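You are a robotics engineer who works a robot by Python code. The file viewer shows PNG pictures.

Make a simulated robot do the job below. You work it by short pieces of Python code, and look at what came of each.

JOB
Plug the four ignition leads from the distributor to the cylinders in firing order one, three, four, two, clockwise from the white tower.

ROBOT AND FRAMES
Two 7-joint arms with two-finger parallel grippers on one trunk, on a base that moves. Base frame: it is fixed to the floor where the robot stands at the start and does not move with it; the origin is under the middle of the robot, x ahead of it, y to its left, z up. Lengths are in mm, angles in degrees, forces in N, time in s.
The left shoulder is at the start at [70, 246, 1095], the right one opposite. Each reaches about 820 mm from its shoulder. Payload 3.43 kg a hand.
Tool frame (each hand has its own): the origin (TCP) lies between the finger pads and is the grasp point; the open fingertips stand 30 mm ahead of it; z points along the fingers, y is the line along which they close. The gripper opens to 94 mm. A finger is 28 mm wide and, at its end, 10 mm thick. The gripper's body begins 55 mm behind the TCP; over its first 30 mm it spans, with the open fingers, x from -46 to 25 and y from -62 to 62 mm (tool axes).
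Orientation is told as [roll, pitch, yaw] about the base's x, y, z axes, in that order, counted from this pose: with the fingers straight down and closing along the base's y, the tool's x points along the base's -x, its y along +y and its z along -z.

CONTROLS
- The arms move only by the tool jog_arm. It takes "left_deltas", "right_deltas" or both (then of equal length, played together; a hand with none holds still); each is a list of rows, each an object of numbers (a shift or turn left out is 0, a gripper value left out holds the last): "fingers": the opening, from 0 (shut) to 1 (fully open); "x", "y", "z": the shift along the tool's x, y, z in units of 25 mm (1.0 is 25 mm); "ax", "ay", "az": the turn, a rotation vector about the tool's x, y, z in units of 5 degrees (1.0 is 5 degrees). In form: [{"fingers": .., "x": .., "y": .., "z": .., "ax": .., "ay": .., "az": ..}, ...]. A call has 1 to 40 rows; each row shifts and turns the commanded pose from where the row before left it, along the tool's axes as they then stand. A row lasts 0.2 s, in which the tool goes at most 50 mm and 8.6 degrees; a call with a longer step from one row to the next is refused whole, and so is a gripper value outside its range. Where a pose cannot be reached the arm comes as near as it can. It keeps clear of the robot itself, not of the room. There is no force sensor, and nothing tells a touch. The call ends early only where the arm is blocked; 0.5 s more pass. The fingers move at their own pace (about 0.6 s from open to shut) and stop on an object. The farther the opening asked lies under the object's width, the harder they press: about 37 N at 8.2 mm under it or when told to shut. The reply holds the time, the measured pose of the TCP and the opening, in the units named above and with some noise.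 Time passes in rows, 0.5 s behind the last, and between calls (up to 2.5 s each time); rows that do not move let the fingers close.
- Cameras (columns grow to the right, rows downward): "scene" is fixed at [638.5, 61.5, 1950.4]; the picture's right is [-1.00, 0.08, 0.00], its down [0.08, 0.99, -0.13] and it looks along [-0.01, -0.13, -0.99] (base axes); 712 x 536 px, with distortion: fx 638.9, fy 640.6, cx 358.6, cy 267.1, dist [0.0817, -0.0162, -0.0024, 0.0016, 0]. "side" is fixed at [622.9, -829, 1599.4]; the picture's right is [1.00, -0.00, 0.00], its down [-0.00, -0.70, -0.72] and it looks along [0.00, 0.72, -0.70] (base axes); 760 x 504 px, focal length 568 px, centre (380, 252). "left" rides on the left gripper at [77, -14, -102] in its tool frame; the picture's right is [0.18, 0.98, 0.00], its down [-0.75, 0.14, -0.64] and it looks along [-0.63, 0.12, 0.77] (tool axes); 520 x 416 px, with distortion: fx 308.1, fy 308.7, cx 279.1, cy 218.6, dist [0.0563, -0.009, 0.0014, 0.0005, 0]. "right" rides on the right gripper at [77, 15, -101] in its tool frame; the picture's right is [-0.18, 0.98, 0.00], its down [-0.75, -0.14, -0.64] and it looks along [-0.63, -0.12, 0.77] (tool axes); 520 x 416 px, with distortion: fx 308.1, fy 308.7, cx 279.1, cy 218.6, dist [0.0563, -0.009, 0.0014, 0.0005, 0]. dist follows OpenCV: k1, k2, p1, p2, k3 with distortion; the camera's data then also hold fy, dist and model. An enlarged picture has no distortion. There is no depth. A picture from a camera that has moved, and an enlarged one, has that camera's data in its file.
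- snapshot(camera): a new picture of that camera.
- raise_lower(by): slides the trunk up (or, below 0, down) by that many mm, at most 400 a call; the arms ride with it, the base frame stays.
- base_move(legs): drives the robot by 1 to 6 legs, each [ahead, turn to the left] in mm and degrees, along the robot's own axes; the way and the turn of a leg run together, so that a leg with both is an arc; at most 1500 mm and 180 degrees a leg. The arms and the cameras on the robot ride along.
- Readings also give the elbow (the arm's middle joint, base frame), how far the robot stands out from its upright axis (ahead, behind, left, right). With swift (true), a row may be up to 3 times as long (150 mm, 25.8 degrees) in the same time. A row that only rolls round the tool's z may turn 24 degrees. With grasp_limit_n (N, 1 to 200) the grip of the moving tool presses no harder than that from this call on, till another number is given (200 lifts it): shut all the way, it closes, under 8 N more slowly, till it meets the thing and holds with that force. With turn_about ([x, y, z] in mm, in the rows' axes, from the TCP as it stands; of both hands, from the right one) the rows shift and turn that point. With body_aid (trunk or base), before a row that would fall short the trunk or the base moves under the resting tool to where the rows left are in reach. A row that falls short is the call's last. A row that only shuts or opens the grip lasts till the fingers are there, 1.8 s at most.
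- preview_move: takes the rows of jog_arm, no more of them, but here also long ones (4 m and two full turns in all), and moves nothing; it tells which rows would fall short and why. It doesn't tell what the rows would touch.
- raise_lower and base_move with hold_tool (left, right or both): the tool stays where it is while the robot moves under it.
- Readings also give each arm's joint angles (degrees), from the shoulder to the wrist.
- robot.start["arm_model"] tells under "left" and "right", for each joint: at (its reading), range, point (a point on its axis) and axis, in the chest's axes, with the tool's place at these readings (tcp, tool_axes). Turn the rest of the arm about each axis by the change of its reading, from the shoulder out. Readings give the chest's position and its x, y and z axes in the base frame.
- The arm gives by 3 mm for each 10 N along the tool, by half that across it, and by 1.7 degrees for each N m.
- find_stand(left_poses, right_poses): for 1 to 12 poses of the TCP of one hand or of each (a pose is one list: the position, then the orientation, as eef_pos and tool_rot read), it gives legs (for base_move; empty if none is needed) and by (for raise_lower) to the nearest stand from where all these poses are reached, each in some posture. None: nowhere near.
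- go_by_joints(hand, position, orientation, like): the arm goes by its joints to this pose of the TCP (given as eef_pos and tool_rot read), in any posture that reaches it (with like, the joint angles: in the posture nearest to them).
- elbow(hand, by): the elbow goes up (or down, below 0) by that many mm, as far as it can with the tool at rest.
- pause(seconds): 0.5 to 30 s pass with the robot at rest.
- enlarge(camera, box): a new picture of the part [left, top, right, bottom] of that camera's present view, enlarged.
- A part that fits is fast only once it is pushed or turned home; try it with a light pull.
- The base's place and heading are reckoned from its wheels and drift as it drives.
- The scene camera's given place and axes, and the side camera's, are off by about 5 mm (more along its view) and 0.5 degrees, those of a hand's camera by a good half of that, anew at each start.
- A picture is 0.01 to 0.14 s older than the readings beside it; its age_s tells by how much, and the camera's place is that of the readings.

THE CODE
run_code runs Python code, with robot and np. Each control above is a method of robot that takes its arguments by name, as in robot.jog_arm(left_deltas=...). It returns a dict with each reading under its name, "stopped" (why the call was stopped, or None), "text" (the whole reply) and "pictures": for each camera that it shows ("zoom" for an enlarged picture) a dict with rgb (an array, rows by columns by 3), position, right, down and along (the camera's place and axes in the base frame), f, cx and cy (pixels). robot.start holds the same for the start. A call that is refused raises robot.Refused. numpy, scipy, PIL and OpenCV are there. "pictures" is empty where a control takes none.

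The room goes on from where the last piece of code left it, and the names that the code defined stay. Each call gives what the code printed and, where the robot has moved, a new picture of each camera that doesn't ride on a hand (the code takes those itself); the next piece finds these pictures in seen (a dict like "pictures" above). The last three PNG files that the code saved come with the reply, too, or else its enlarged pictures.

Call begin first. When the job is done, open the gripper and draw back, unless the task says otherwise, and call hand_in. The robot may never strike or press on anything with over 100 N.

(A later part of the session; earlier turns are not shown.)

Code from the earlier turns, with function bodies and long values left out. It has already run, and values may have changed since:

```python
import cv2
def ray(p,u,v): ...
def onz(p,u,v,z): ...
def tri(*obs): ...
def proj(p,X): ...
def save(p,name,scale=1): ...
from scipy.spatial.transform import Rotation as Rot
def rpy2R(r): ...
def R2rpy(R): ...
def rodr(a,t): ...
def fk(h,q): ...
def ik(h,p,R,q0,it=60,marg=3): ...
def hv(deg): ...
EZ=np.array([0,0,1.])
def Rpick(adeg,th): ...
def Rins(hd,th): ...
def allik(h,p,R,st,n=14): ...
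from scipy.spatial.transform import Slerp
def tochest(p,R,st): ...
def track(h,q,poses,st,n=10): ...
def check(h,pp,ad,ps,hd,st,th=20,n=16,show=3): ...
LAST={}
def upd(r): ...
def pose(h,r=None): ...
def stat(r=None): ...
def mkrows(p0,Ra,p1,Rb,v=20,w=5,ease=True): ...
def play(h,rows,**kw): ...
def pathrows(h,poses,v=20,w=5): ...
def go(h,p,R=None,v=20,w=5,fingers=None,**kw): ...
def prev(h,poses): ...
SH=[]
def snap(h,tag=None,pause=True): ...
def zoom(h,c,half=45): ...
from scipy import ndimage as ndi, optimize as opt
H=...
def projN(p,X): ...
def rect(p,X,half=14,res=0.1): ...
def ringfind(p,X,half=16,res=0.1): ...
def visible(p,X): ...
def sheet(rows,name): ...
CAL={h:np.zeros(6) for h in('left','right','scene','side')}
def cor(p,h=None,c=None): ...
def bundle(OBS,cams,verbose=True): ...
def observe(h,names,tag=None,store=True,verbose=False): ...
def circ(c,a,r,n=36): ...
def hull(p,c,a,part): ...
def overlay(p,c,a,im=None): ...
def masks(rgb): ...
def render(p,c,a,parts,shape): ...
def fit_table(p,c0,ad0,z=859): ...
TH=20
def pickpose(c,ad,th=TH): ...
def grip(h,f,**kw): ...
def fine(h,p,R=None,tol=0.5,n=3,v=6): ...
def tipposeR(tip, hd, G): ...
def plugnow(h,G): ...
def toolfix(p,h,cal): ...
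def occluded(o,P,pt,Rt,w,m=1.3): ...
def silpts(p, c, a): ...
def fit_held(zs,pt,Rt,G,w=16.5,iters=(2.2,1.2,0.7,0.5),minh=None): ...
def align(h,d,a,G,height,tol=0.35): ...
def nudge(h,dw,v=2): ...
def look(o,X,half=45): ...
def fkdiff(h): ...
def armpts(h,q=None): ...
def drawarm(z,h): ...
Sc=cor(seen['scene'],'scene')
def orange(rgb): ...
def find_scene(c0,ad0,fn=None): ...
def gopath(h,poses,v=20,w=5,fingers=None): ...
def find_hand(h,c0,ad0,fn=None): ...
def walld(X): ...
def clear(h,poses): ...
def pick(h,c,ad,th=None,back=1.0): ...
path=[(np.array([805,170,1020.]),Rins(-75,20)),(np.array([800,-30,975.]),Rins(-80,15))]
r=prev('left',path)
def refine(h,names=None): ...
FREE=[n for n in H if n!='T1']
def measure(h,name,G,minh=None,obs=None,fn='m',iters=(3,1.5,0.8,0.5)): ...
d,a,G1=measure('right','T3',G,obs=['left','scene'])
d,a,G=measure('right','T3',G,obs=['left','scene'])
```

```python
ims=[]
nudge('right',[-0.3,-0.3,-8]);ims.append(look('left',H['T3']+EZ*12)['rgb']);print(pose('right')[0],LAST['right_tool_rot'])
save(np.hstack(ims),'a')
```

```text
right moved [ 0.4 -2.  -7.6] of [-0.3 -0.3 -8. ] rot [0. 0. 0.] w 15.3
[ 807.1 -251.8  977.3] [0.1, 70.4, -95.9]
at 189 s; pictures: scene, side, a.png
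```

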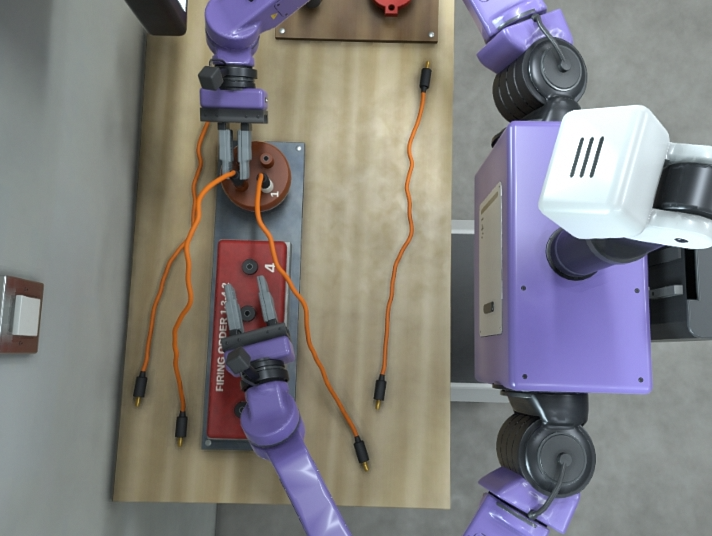

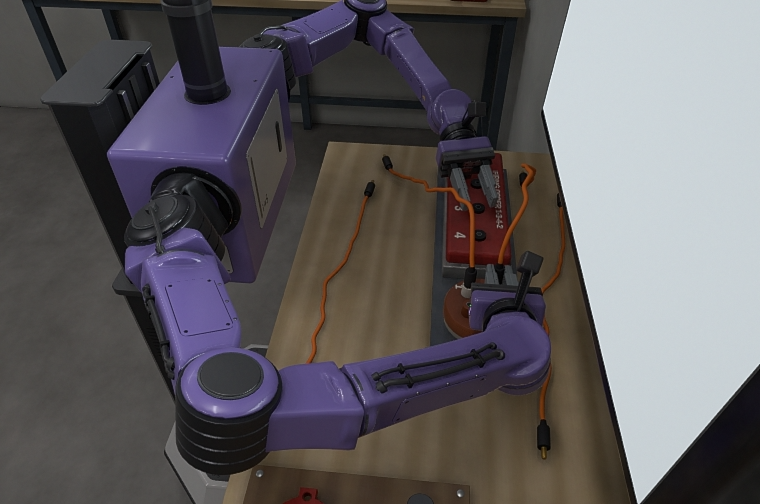

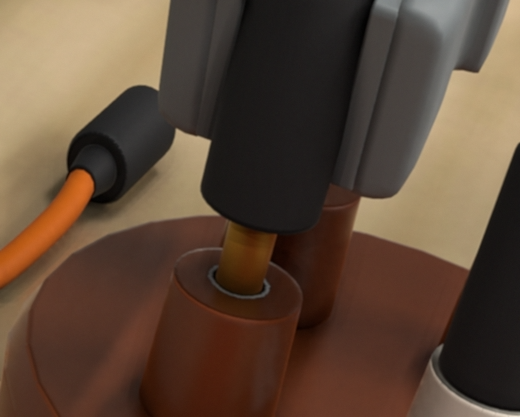

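```python
def tile(ims,name,cols=3):
    hh=min(i.shape[0] for i in ims);ww=min(i.shape[1] for i in ims);ims=[i[:hh,:ww] for i in ims]
    cols=min(cols,len(ims))
    while len(ims)%cols: ims.append(np.zeros_like(ims[0]))
    save(np.vstack([np.hstack(ims[i:i+cols]) for i in range(0,len(ims),cols)]),name)
ims=[]
for dz,dy in((-7,0.8),(-4,0.3),(-4,0)):
    nudge('right',[0,dy,dz]);ims.append(look('left',H['T3']+EZ*12)['rgb']);print(pose('right')[0],LAST['right_tool_rot'])
tile(ims,'a')
```

```text
right moved [-0.6  1.  -5.2] of [ 0.   0.8 -7. ] rot [ 0.09 -0.11 -0.08] w 15.3
[ 806.5 -250.8  972. ] [0.4, 70.5, -95.7]
right moved [-0.4  0.9 -2.8] of [ 0.   0.3 -4. ] rot [ 0.28 -0.23 -0.17] w 15.3
[ 806.1 -249.9  969. ] [0.9, 70.8, -95.4]
right moved [ 0.4 -0.7 -0.5] of [ 0.  0. -4.] rot [ 0.28 -0.19 -0.07] w 15.3
[ 807.  -249.8  967. ] [0.9, 70.8, -95.4]
at 193 s; pictures: scene, side, a.png
```

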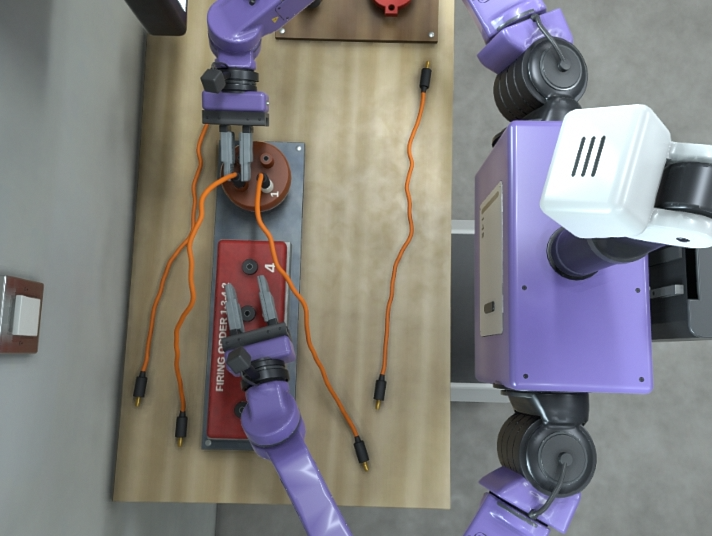

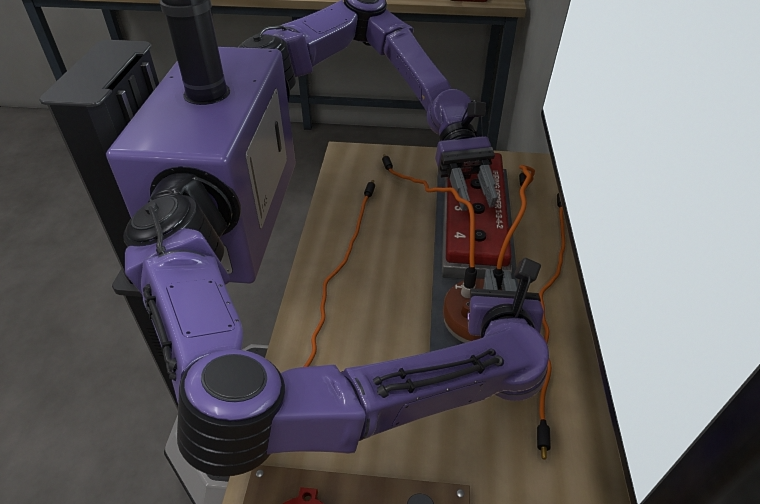

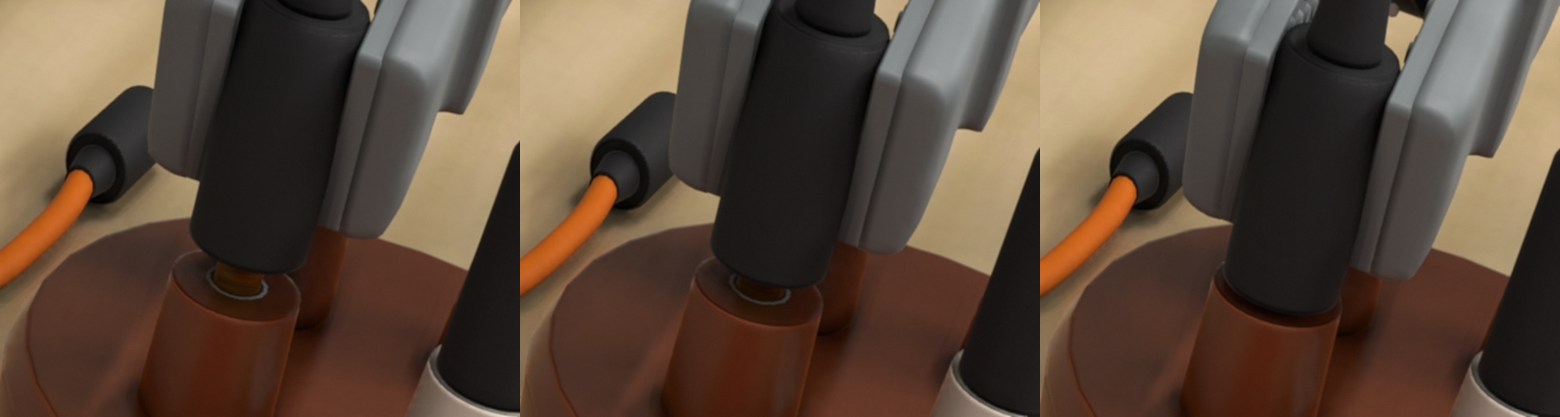

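```python
ims=[]
ims.append(look('left',H['T3']+EZ*12)['rgb']);print(pose('right')[0],LAST['right_tool_rot'])
nudge('right',[0,0,-3]);ims.append(look('left',H['T3']+EZ*12)['rgb']);print(pose('right')[0],LAST['right_tool_rot'])
nudge('right',[0,0,-2]);ims.append(look('left',H['T3']+EZ*12)['rgb']);print(pose('right')[0],LAST['right_tool_rot'])
tile(ims,'a')
```

```text
[ 807.  -249.8  966.9] [0.9, 70.8, -95.4]
right moved [-0.7 -1.6 -1.4] of [ 0.  0. -3.] rot [0.1  0.02 0.29] w 15.3
[ 806.3 -251.5  965.4] [0.8, 71.0, -95.2]
right moved [0. 0. 0.] of [ 0.  0. -2.] rot [ 0.09 -0.11 -0.28] w 15.3
[ 806.2 -251.5  965.4] [1.1, 71.1, -95.2]
at 196 s; pictures: scene, side, a.png
```

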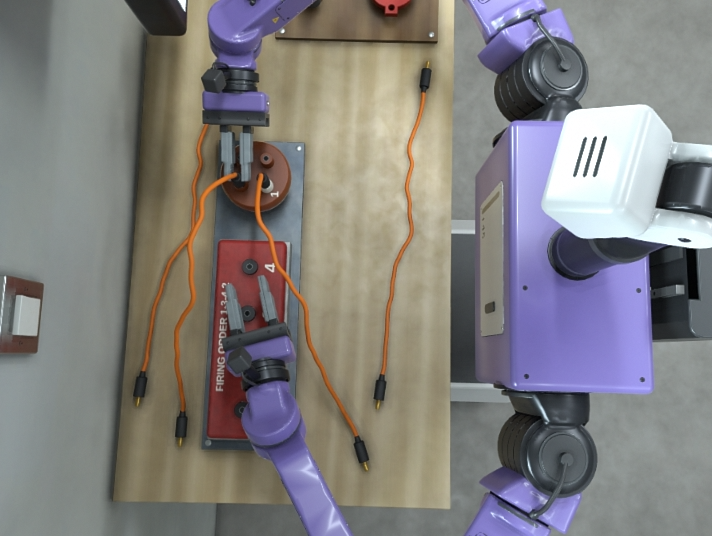

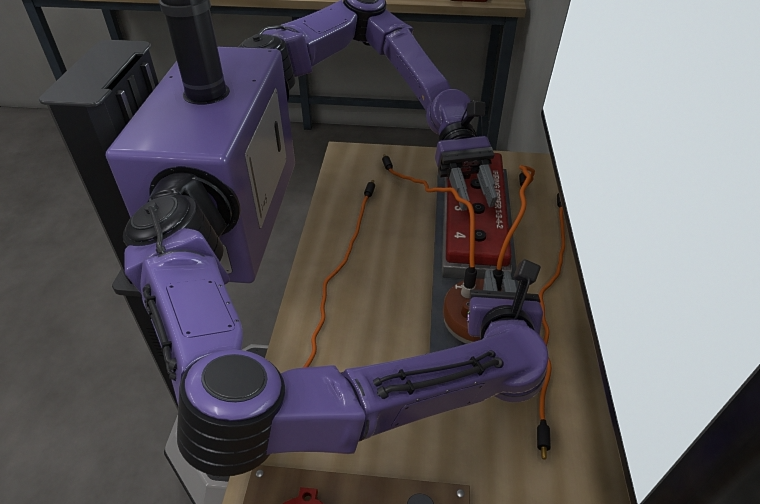

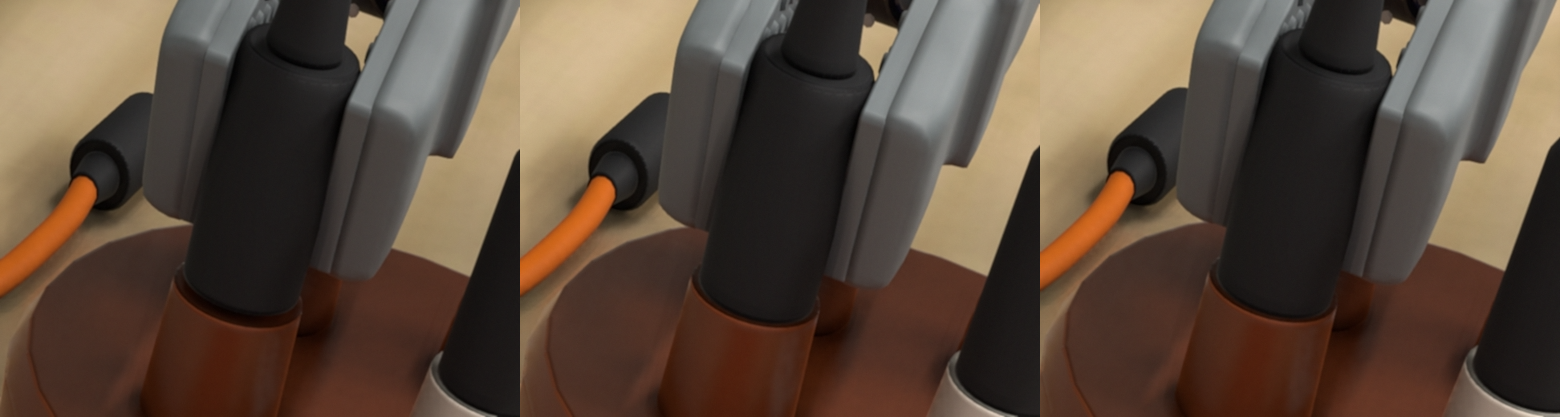

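```python
ims=[]
nudge('right',[0,0,12]);ims.append(look('left',H['T3']+EZ*12)['rgb']);print(pose('right')[0],LAST['right_tool_rot'])
nudge('right',[0,0,-3])
grip('right',0.29)
pt,Rt=pose('right');go('right',pt-Rt[:,2]*75+EZ*10,Rt,v=8)
ims.append(look('left',H['T3']+EZ*12)['rgb']);ims.append(look('right',H['T3']+EZ*12,60)['rgb'])
tile(ims,'a');FREE.remove('T3')
```

```text
right moved [0.5 0.6 0.5] of [ 0.  0. 12.] rot [-1.08  0.3   0.67] w 15.3
[ 807.3 -248.7  964.9] [0.5, 69.9, -95.2]
right moved [-0.2 -0.2 -0.1] of [ 0.  0. -3.] rot [ 0.19 -0.15 -0.08] w 15.3
right width 27.5 [ 806.4 -248.   965.5]
right at [ 799.7 -318.7 1001.6] err [ 0.4  -0.27  1.31] rot err 0.28 w 27.5 q [112.  70.  58.  94.  13. -78. 108.]
at 203 s; pictures: scene, side, a.png
```

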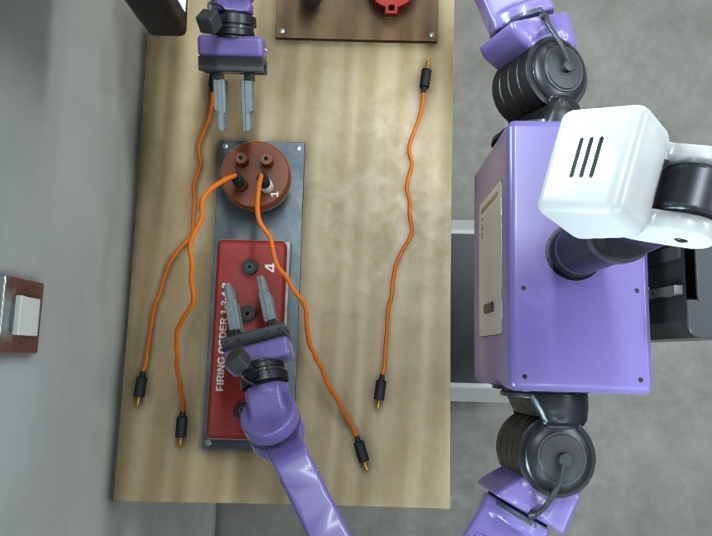

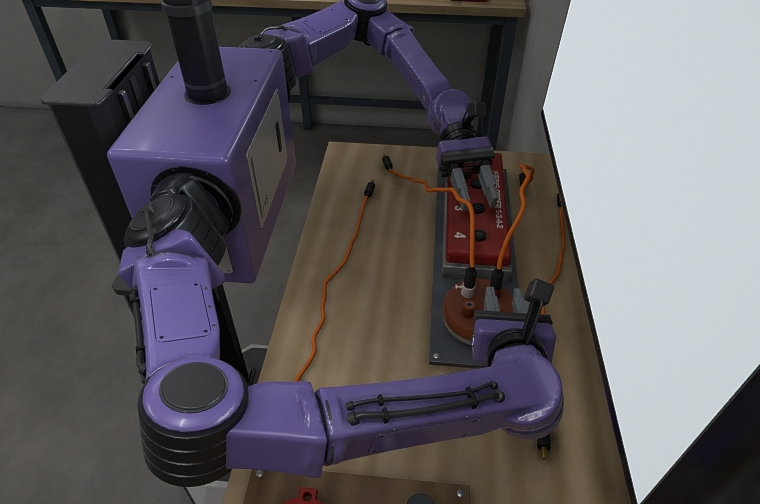

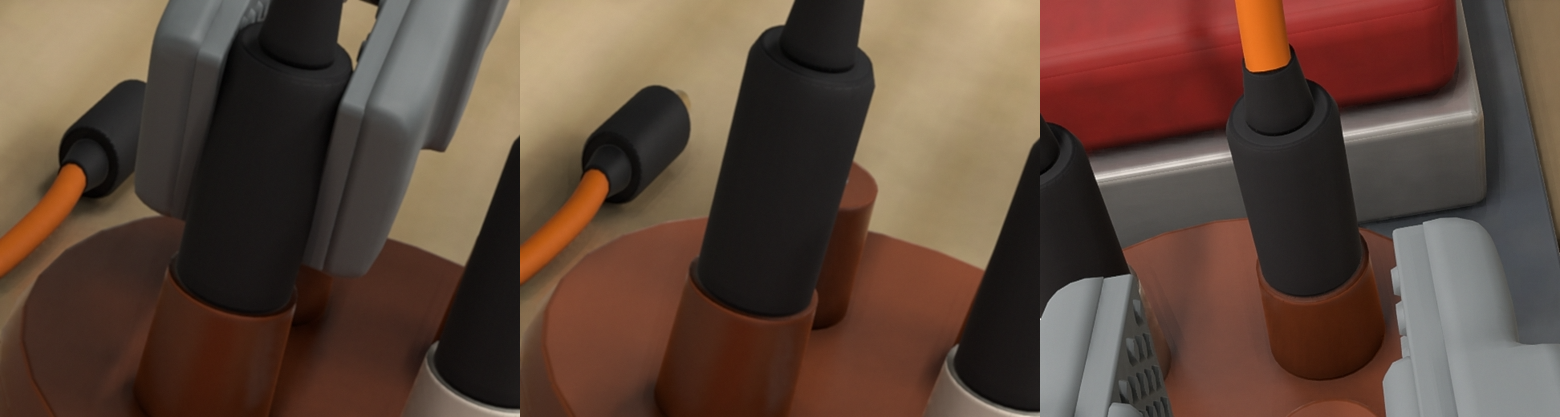

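```python
def orange(rgb):
    hsv=cv2.cvtColor(rgb,cv2.COLOR_RGB2HSV);return (hsv[...,0]>=8)&(hsv[...,0]<=17)&(hsv[...,1]>150)&(hsv[...,2]>85)
def trace(uvs,views):
    Sc=cor(seen['scene'],'scene');ms=[ndi.distance_transform_edt(~orange(v['rgb'])) for v in views]
    for uv in uvs:
        zs=np.arange(850,1260,2.);P=np.array([onz(Sc,*uv,z) for z in zs]);cost=np.zeros(len(zs))
        for v,m in zip(views,ms):
            U=projN(v,P).round().astype(int);ok=(U[:,0]>=0)&(U[:,0]<m.shape[1])&(U[:,1]>=0)&(U[:,1]<m.shape[0])
            cost+=np.where(ok,np.minimum(m[np.clip(U[:,1],0,m.shape[0]-1),np.clip(U[:,0],0,m.shape[1]-1)],6),3)
        good=np.where(cost<=cost.min()+0.5)[0];gr=np.split(good,np.where(np.diff(good)>2)[0]+1)
        print(uv,round(cost.min(),1),[P[g].mean(0).round().tolist() for g in gr][:4])
pr=cor(snap('right'));pl=cor(snap('left'));Sd=cor(seen['side'],'side')
trace([(215,182),(203,200),(195,228),(190,260),(192,295),(180,322),(176,350),(179,385)],[Sd,pr])
for uv in[(3,277),(43,283),(38,352),(0,354),(16,295),(40,299),(36,335)]:
    o,d=ray(Sc,*uv);t=(walld(o)-4)/(d[:2]@hv(-6.1)[:2]);print(uv,o+d*t)
save(pr,'r',1.5);save(pl,'l',1.5)
```

```text
(215, 182) 3.0 [[826.0, -197.0, 1046.0]]
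(203, 200) 3.0 [[840.0, -166.0, 1068.0], [828.0, -153.0, 1118.0]]
(195, 228) 3.0 [[852.0, -126.0, 1072.0], [847.0, -122.0, 1089.0]]
(190, 260) 3.0 [[866.0, -85.0, 1052.0]]
(192, 295) 3.0 [[878.0, -41.0, 1001.0], [870.0, -37.0, 1032.0]]
(180, 322) 4.0 [[898.0, -3.0, 996.0]]
(176, 350) 5.0 [[914.0, 37.0, 967.0]]
(179, 385) 3.0 [[924.0, 91.0, 922.0]]
(3, 277) [1027.55  -52.52 1226.19]
(43, 283) [1027.24  -55.44 1137.01]
(38, 352) [1036.35   29.82 1132.34]
(0, 354) [1036.58   31.94 1215.73]
(16, 295) [1029.4   -35.2  1196.05]
(40, 299) [1029.41  -35.15 1140.56]
(36, 335) [1034.14    9.18 1141.5 ]
at 204 s; pictures: scene, side, r.png, l.png
```

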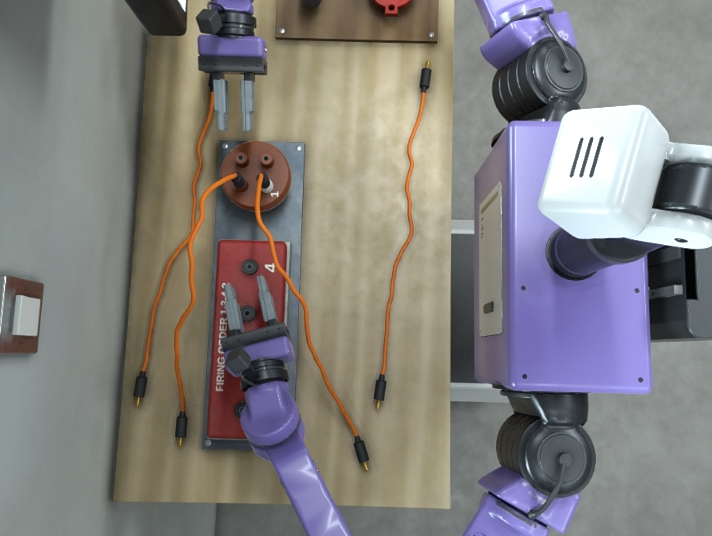

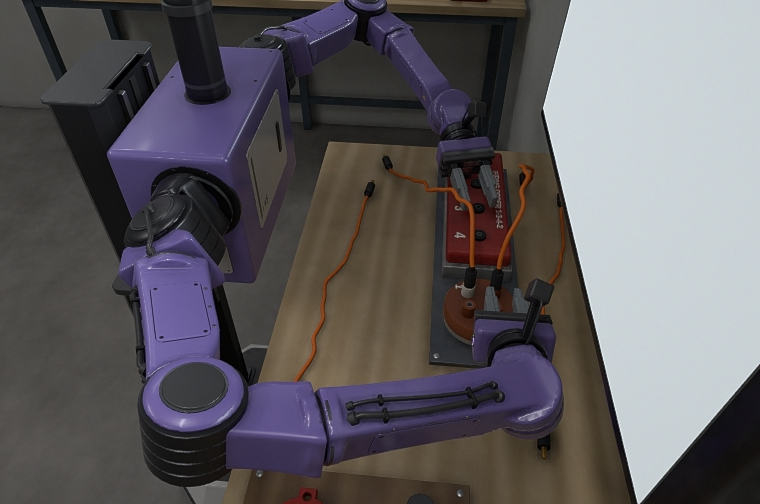

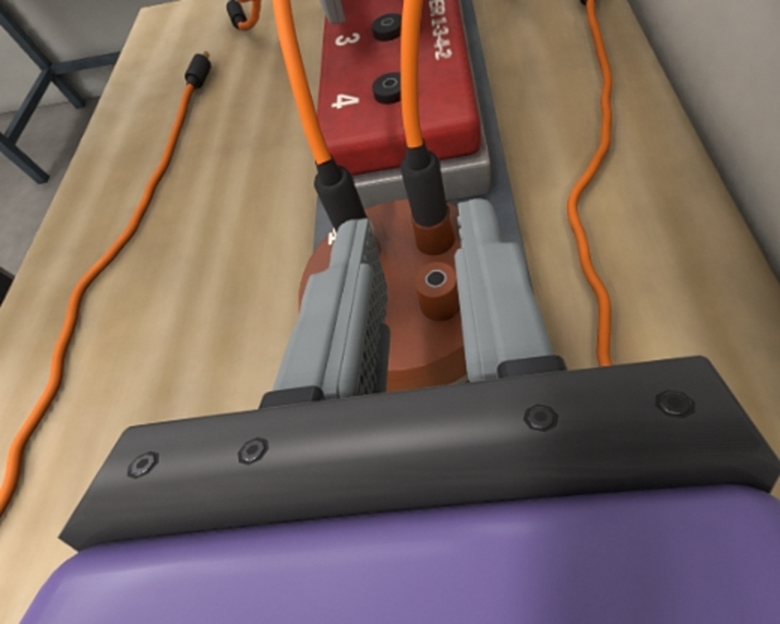

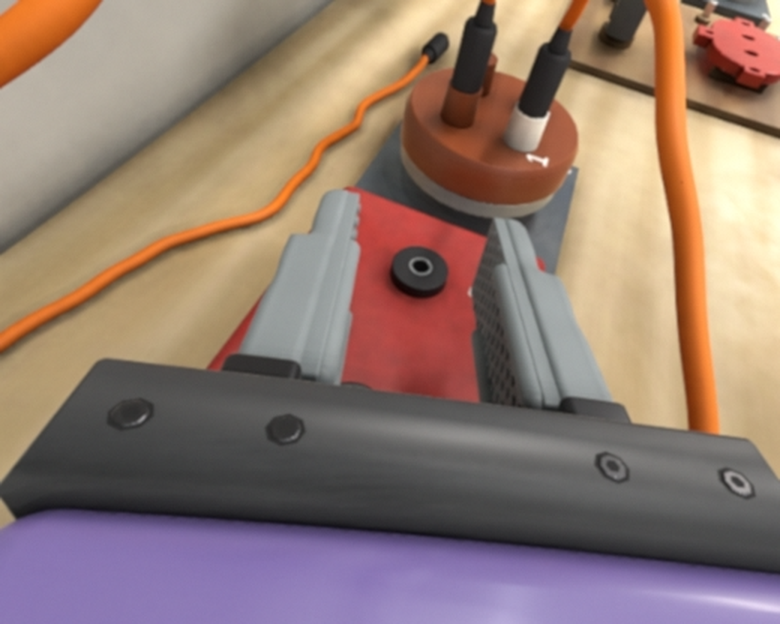

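```python
cC,adC=find_scene([855,-437],-100) if False else (np.array([855.5,-436.5,859]),-100.)
ppC,RpC=pickpose(cC,adC)
path=[(np.array([835,-420,965.]),Rpick(-98,-25)),(ppC+EZ*35,RpC)]
pull=pickpose(np.array([812,-535,869.]),-106)
clear('right',path+[(ppC,RpC),pull]);r=prev('right',path+[(ppC,RpC),pull])
if 'every row' in r['text']:
    gopath('right',path,v=12,w=4,fingers=0.42)
    cC2,adC2=find_hand('right',cC,adC,'a');save(SH[-1],'r',1.5)
```

```text
clear wall 73 panel 75 lowest 927
every row is in reach
right at [ 856.5 -428.2  917.2] err [-0.78 -1.8  -1.99] rot 0.3 w 39.2 q [124.  34.  37.  82. -44. -93. 154.] elb [ 566. -451. 1218.]
plug(hand) [ 855.7  -437.67  859.  ] -102.5 e 0.09
at 210 s; pictures: scene, side, a.png, r.png
```

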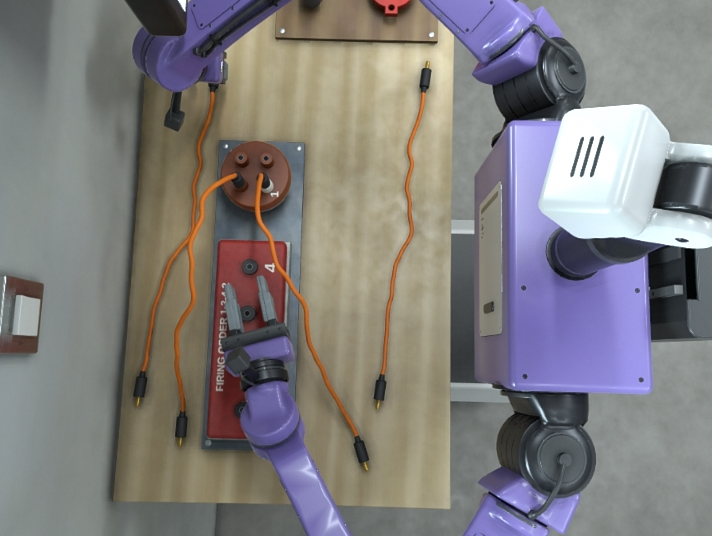

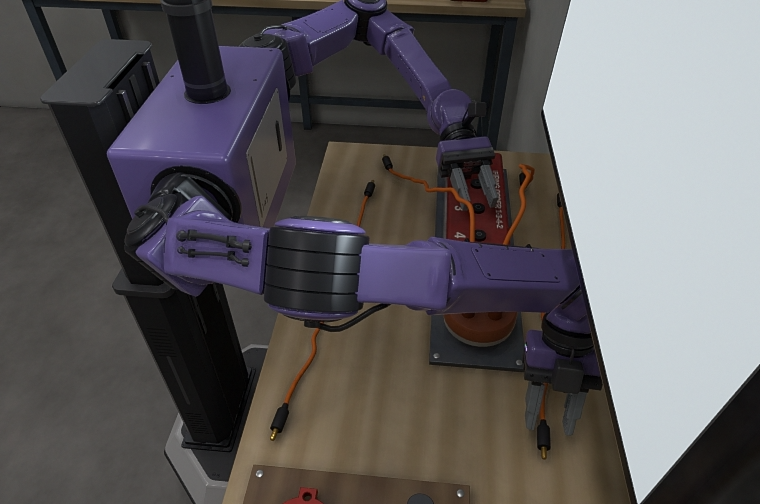

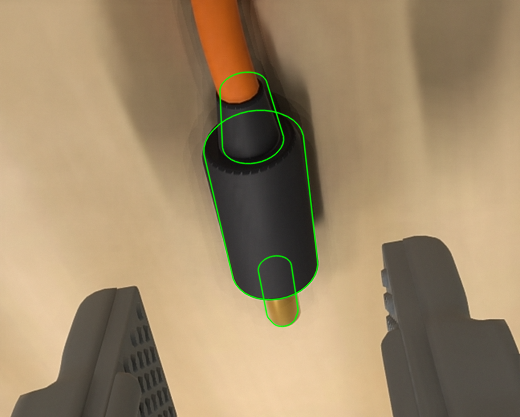

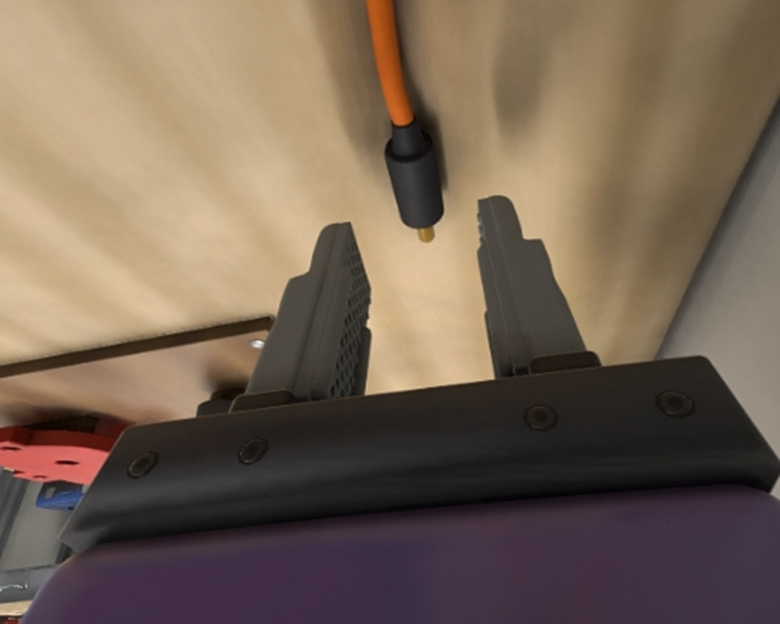

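```python
def pick(h,c,ad,th=None,back=0.3,low=0.9):
    pp,Rp=pickpose(c-hv(ad)*back-EZ*low,ad,th or TH)
    go(h,pp+EZ*20,Rp,v=8);go(h,pp+EZ*3,Rp,v=6)
    nudge(h,pp-pose(h)[0],v=3)
    e=pp-pose(h)[0]
    if abs(e[2])>0.9 or np.linalg.norm(e[:2])>1.5: nudge(h,e*0.7,v=3)
    print('err',pose(h)[0]-pp)
    grip(h,0);snap(h);pg,Rg=pose(h)
    G={'c':Rg.T@(c-pg),'a':Rg.T@hv(ad)};G['c'][1]=0;G['a'][1]=0;G['a']/=np.linalg.norm(G['a']);print(G);return G,pp,Rp
GC,pp,Rp=pick('right',cC2,-102)
pull=pickpose(np.array([815,-520,871.]),-106)
gopath('right',[(pp+EZ*12,Rp),pull],v=6);save(snap('right'),'r',1.5)
```

```text
right at [ 858.2 -426.1  902.7] err [ 0.3   1.24 -0.59] rot err 0.33 w 39.2 q [122.  32.  36.  80. -44. -91. 156.]
right at [ 857.8 -426.5  888.3] err [-0.1   0.84  2.01] rot err 0.27 w 39.2 q [120.  33.  37.  80. -46. -90. 156.]
right moved [ 0.6 -1.7 -5.2] of [ 0.1  -0.84 -5.01] rot [-0.08  0.11 -0.13] w 39.5
err [ 0.5  -0.86 -0.19]
right width 16.6 [ 858.2 -428.1  883. ]
{'c': array([-1.08,  0.  , 25.93]), 'a': array([-0.94,  0.  ,  0.34])}
right at [ 818.6 -509.2  895.7] err [ 0.77  0.94 -0.49] rot 0.45 w 16.5 q [127.  45.  31.  85. -51. -90. 153.] elb [ 534. -495. 1205.]
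at 220 s; pictures: scene, side, r.png
```

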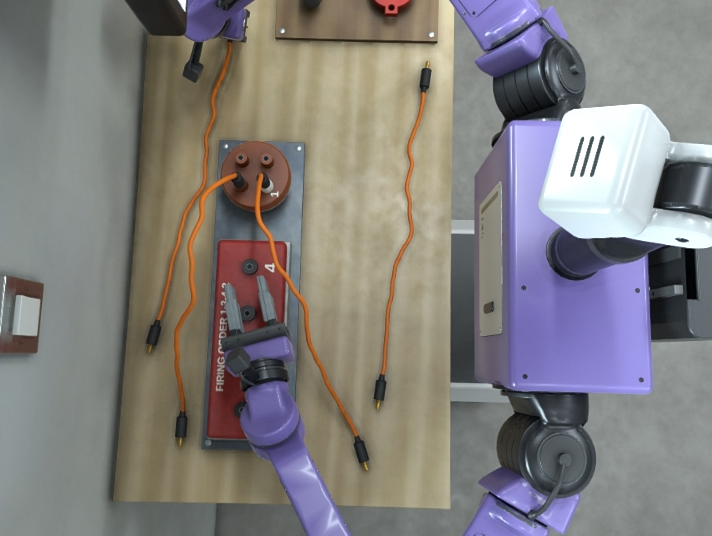

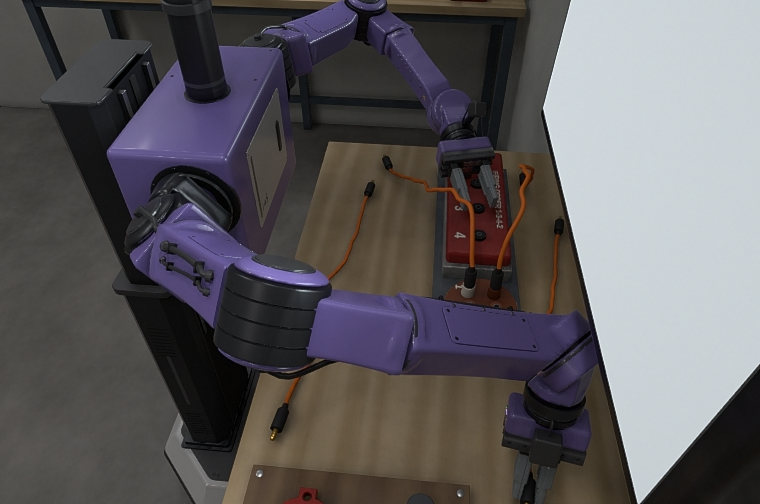

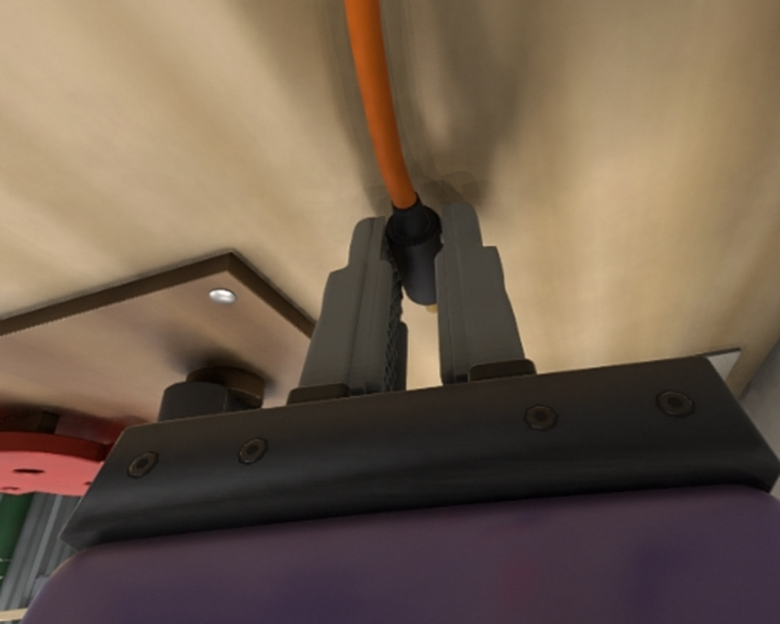

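```python
cCp,adCp=find_scene(onz(Sc,153.5,334,859),72,'a');print('wall dist',walld(cCp)-4)
def clear(h,poses):
    p,R=pose(h);mw=1e9;mp=1e9;mt=1e9;ms=1e9
    sg=1 if h=='right' else -1
    pts=[((0,0,-190),56),((0,0,-130),42),((79,14*sg,-103),26),((95,16*sg,-120),22)]+[((x,y,z),0) for x in(-26,26) for y in(-47,47) for z in(-55,-105)]+[((-47,y,z),0) for y in(-18,18) for z in(-55,-105)]
    for p1,R1 in poses:
        R1=R if R1 is None else R1;sl=Slerp([0,1],Rot.from_matrix([R,R1]))
        for s in np.linspace(0,1,12):
            pp_=p*(1-s)+np.array(p1)*s;Rr=sl(s).as_matrix()
            for l,r in pts:
                X=pp_+Rr@np.array(l,float);mw=min(mw,walld(X)-4-r);mt=min(mt,X[2]-r)
                ms=min(ms,np.linalg.norm([max(walld(X)-22,0),max(-60-X[1],X[1]-35,0),max(1125-X[2],X[2]-1225,0)])-r)
                if X[1]-r<-285 and X[0]+r>760: mp=min(mp,1270-X[2]-r)
        p,R=np.array(p1,float),R1
    print('clear wall %.0f switch %.0f panel %.0f lowest %.0f'%(mw,ms,min(mp,999),mt))
ppL,RpL=pickpose(cCp,adCp)
path=[(np.array([805,150,1030.]),Rins(-80,20)),(np.array([900,160,1050.]),Rpick(78,20)),(np.array([955,5,1040.]),RpL),(np.array([958,-3,960.]),RpL),(ppL+EZ*35,RpL)]
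clear('left',path+[(ppL,RpL)]);r=prev('left',path+[(ppL,RpL)]);stat()
```

```text
plug [980.12   6.75 859.  ] 73.3 e 0.11
wall dist 53.459670569916085
clear wall 8 switch 1 panel 999 lowest 927
every row is in reach
left [799.3, -29.8, 975.6] [0.6, 75.2, 100.8] 39.2 [97.2, 62.0, 69.8, 120.2, 165.0, 17.8, -91.8] [597.0, 428.6, 1105.1]
right [818.7, -509.3, 895.9] [0.0, -20.2, -105.7] 16.5 [126.8, 44.9, 31.1, 85.3, -50.7, -90.1, 152.7] [533.8, -495.0, 1205.1]
base [323.0, -32.0, -5.6] chest [319.1, -33.2, 1097.1] stopped None t 219.8
at 220 s; pictures: scene, side, a.png
```

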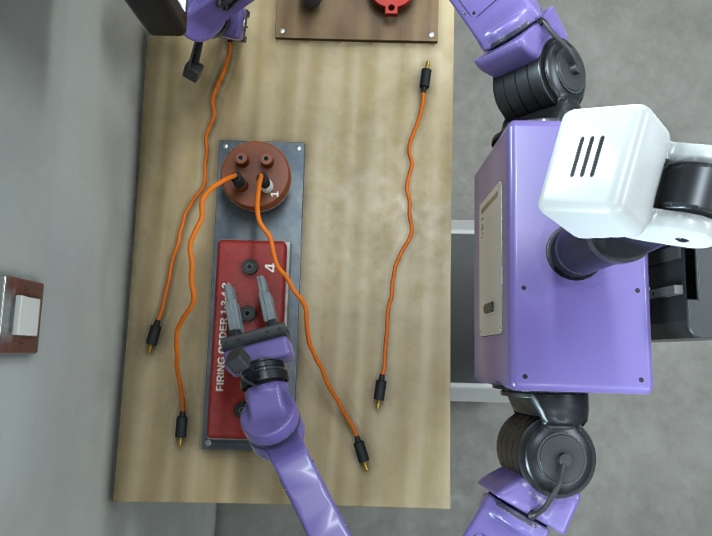

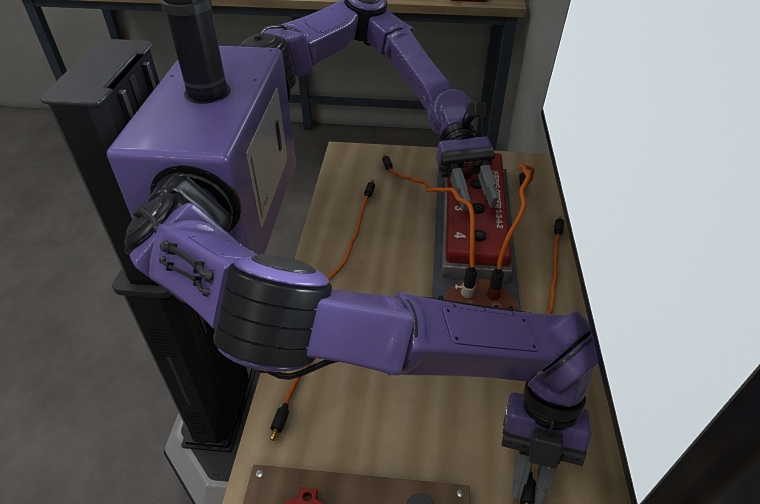

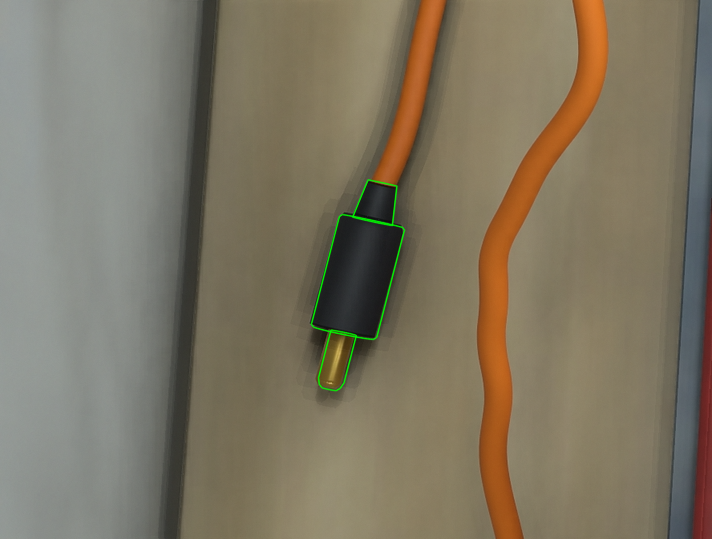

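```python
nudge('right',[-16,-32,3],v=6)
Sc=cor(seen['scene'],'scene')
cCp,adCp=find_scene(cCp+np.array([-10,-33,0]),72,'a');print('wall dist',walld(cCp)-4)
ppL,RpL=pickpose(cCp,adCp)
path=[(np.array([805,150,1030.]),Rins(-80,20)),(np.array([890,150,1050.]),Rpick(78,20)),(np.array([945,-15,1050.]),RpL),(np.array([952,-35,950.]),RpL),(ppL+EZ*30,RpL)]
clear('left',path+[(ppL,RpL)]);r=prev('left',path+[(ppL,RpL)]);save(snap('right'),'r',1.5)
```

```text
right moved [-15.7 -33.2   4.7] of [-16. -32.   3.] rot [ 0.07 -0.12  0.03] w 16.5
plug [969.15 -28.34 859.  ] 72.1 e 0.08
wall dist 60.63725825755536
clear wall 16 switch 21 panel 999 lowest 927
every row is in reach
at 222 s; pictures: scene, side, a.png, r.png
```

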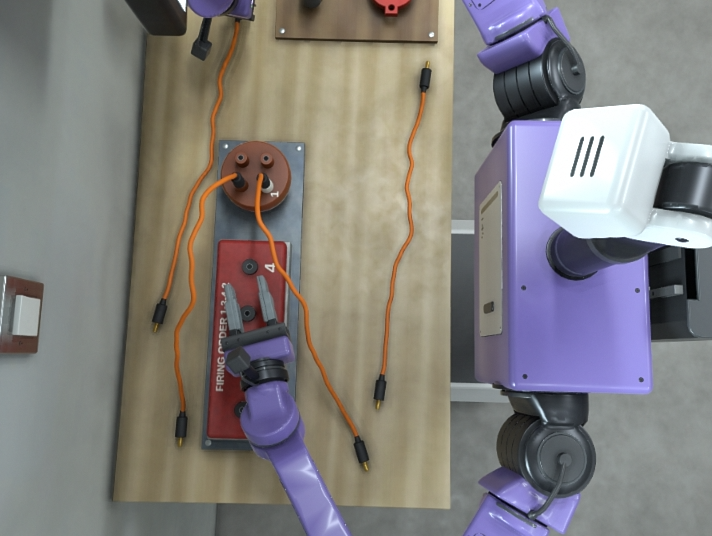

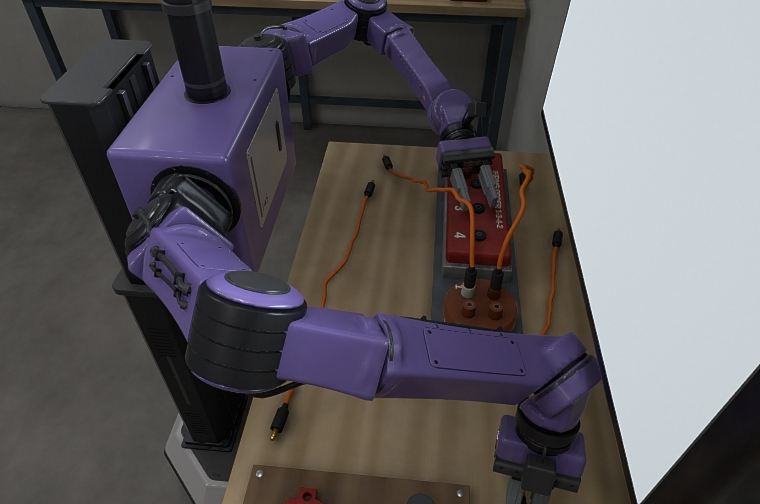

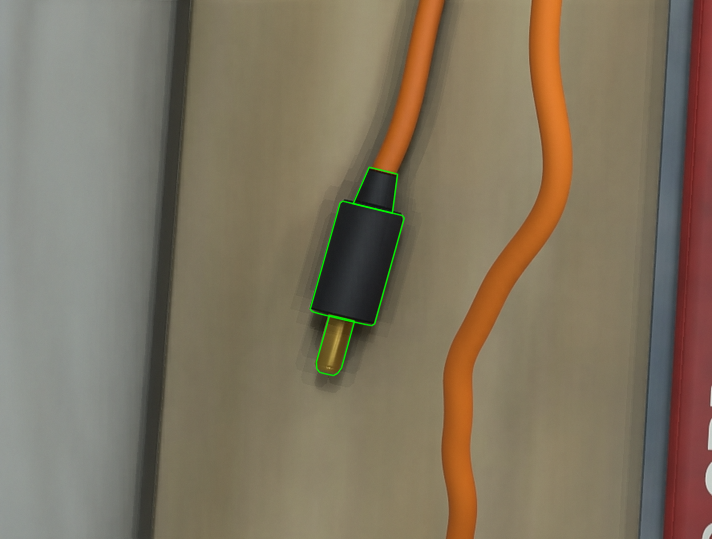

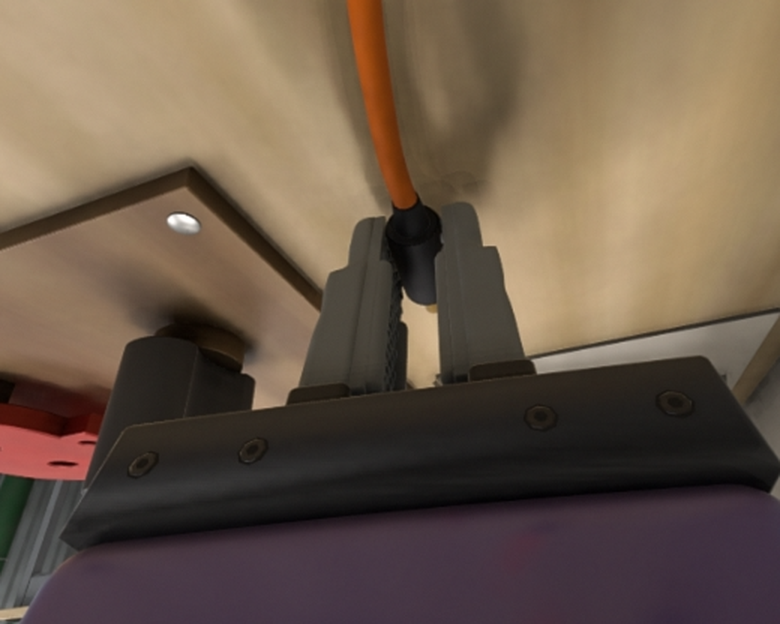

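```python
gopath('left',path[:3],v=14,w=4,fingers=0.36);save(snap('left'),'l',1.5)
```

```text
left at [ 946.4  -13.8 1048.4] err [ 1.4  1.2 -1.6] rot 0.36 w 33.6 q [ 117.   -2.   58.   45.   72.  122. -106.] elb [ 674.  144. 1209.]
at 234 s; pictures: scene, side, l.png
```

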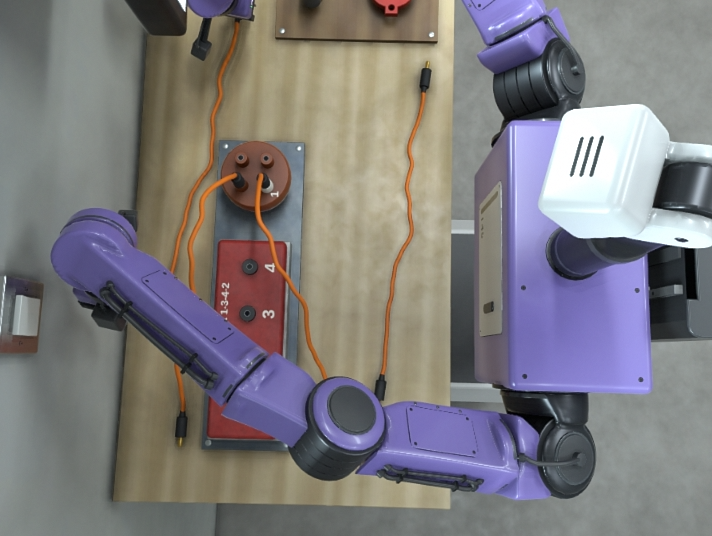

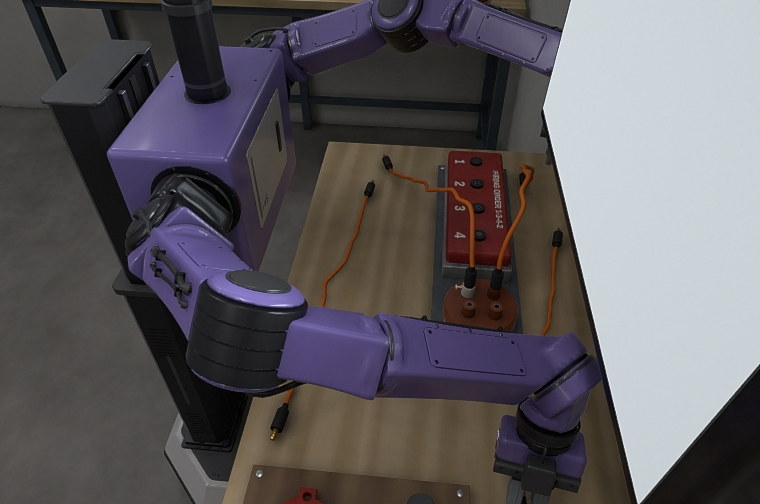

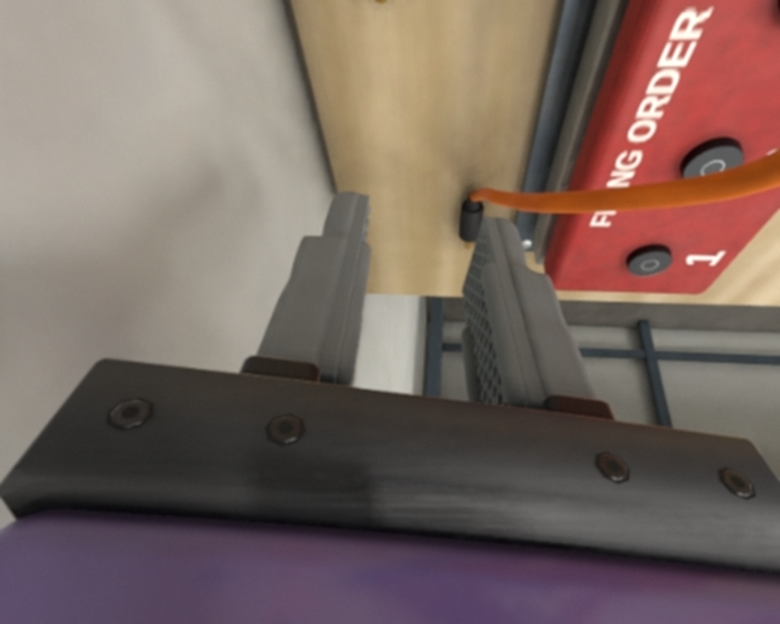

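```python
gopath('left',path[3:],v=10,w=4)
cCp2,adCp2=find_hand('left',cCp,adCp,'a');save(SH[-1],'l',1.5)
```

```text
left at [966.9 -40.2 916.1] err [ 0.9  -2.1   1.91] rot 0.16 w 33.6 q [100.  -9.  59.  34.  70. 110. -99.] elb [ 683.  106. 1130.]
plug(hand) [970.39 -29.6  859.  ] 72.0 e 0.07
at 239 s; pictures: scene, side, a.png, l.png
```

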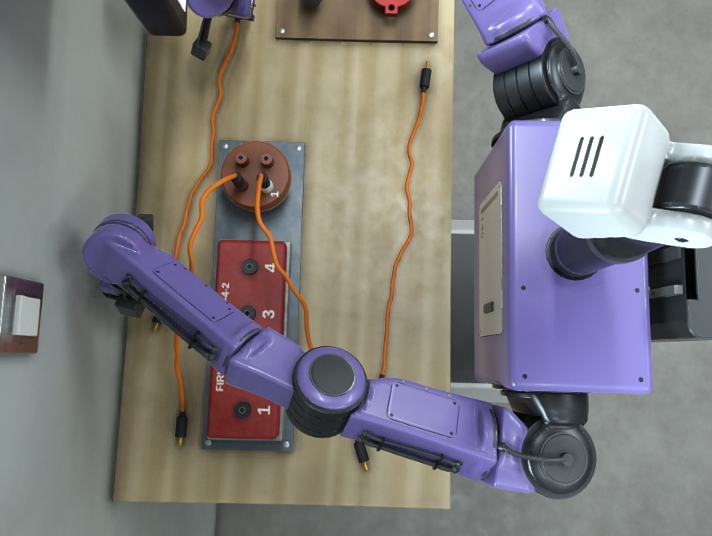

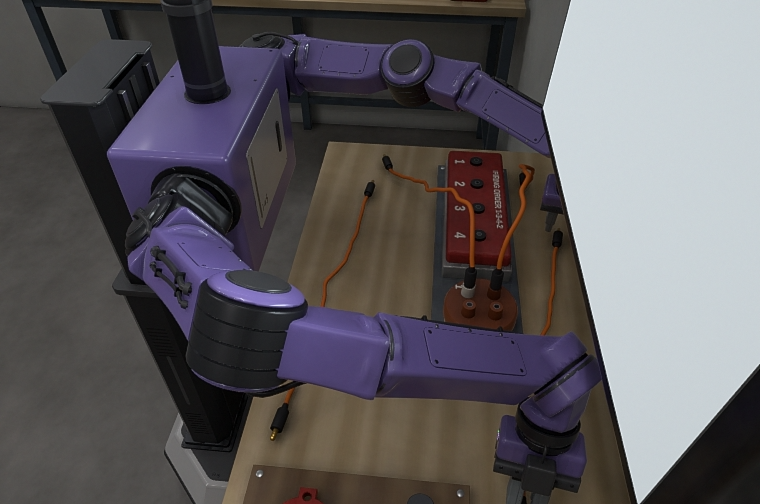

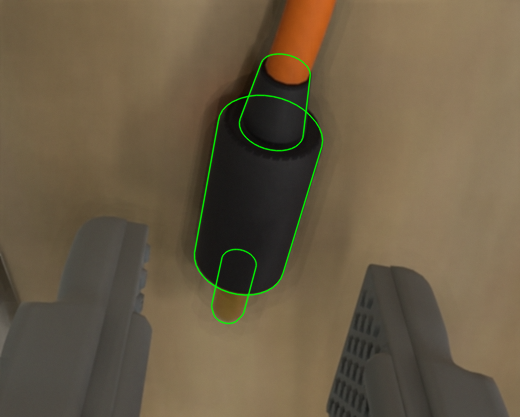

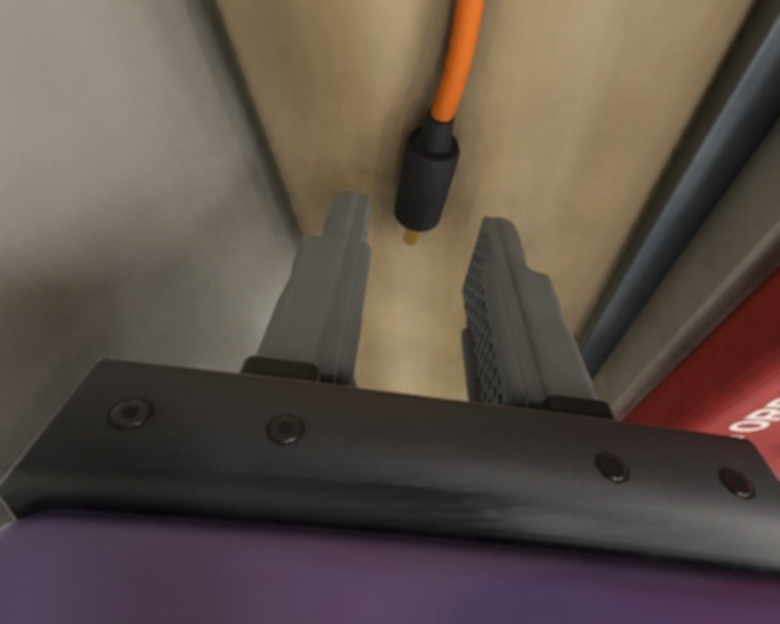

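```python
GL,ppL,RpL=pick('left',cCp2,72,low=1.2)
gopath('right',[pickpose(np.array([835,-480,900.]),-104)],v=8)
gopath('left',[(ppL+np.array([-8,0,30]),RpL)],v=6)
save(snap('left'),'l',1.5)
```

```text
left at [965.6 -39.4 902.1] err [-1.52  0.24 -0.89] rot err 0.1 w 33.6 q [ 99.  -8.  59.  34.  70. 108. -98.]
left at [967.9 -38.6 885.6] err [ 0.78  1.04 -0.39] rot err 0.14 w 33.6 q [ 97.  -9.  59.  32.  70. 106. -97.]
left moved [-1.5 -1.2 -2.1] of [-0.78 -1.04 -2.61] rot [-0.03 -0.09 -0.03] w 33.6
err [-0.72 -0.16  0.51]
left width 16.1 [966.5 -40.1 883.1]
{'c': array([-2.29,  0.  , 26.46]), 'a': array([-0.94,  0.  ,  0.34])}
right at [ 836.1 -471.2  922.2] err [-1.38 -1.16 -2.99] rot 0.22 w 16.5 q [128.  40.  34.  84. -45. -94. 154.] elb [ 544. -480. 1217.]
left at [958.7 -41.  912. ] err [-0.42 -1.36 -0.99] rot 0.14 w 16.1 q [101.  -7.  59.  39.  70. 109. -96.] elb [ 688.  116. 1136.]
at 248 s; pictures: scene, side, l.png
```

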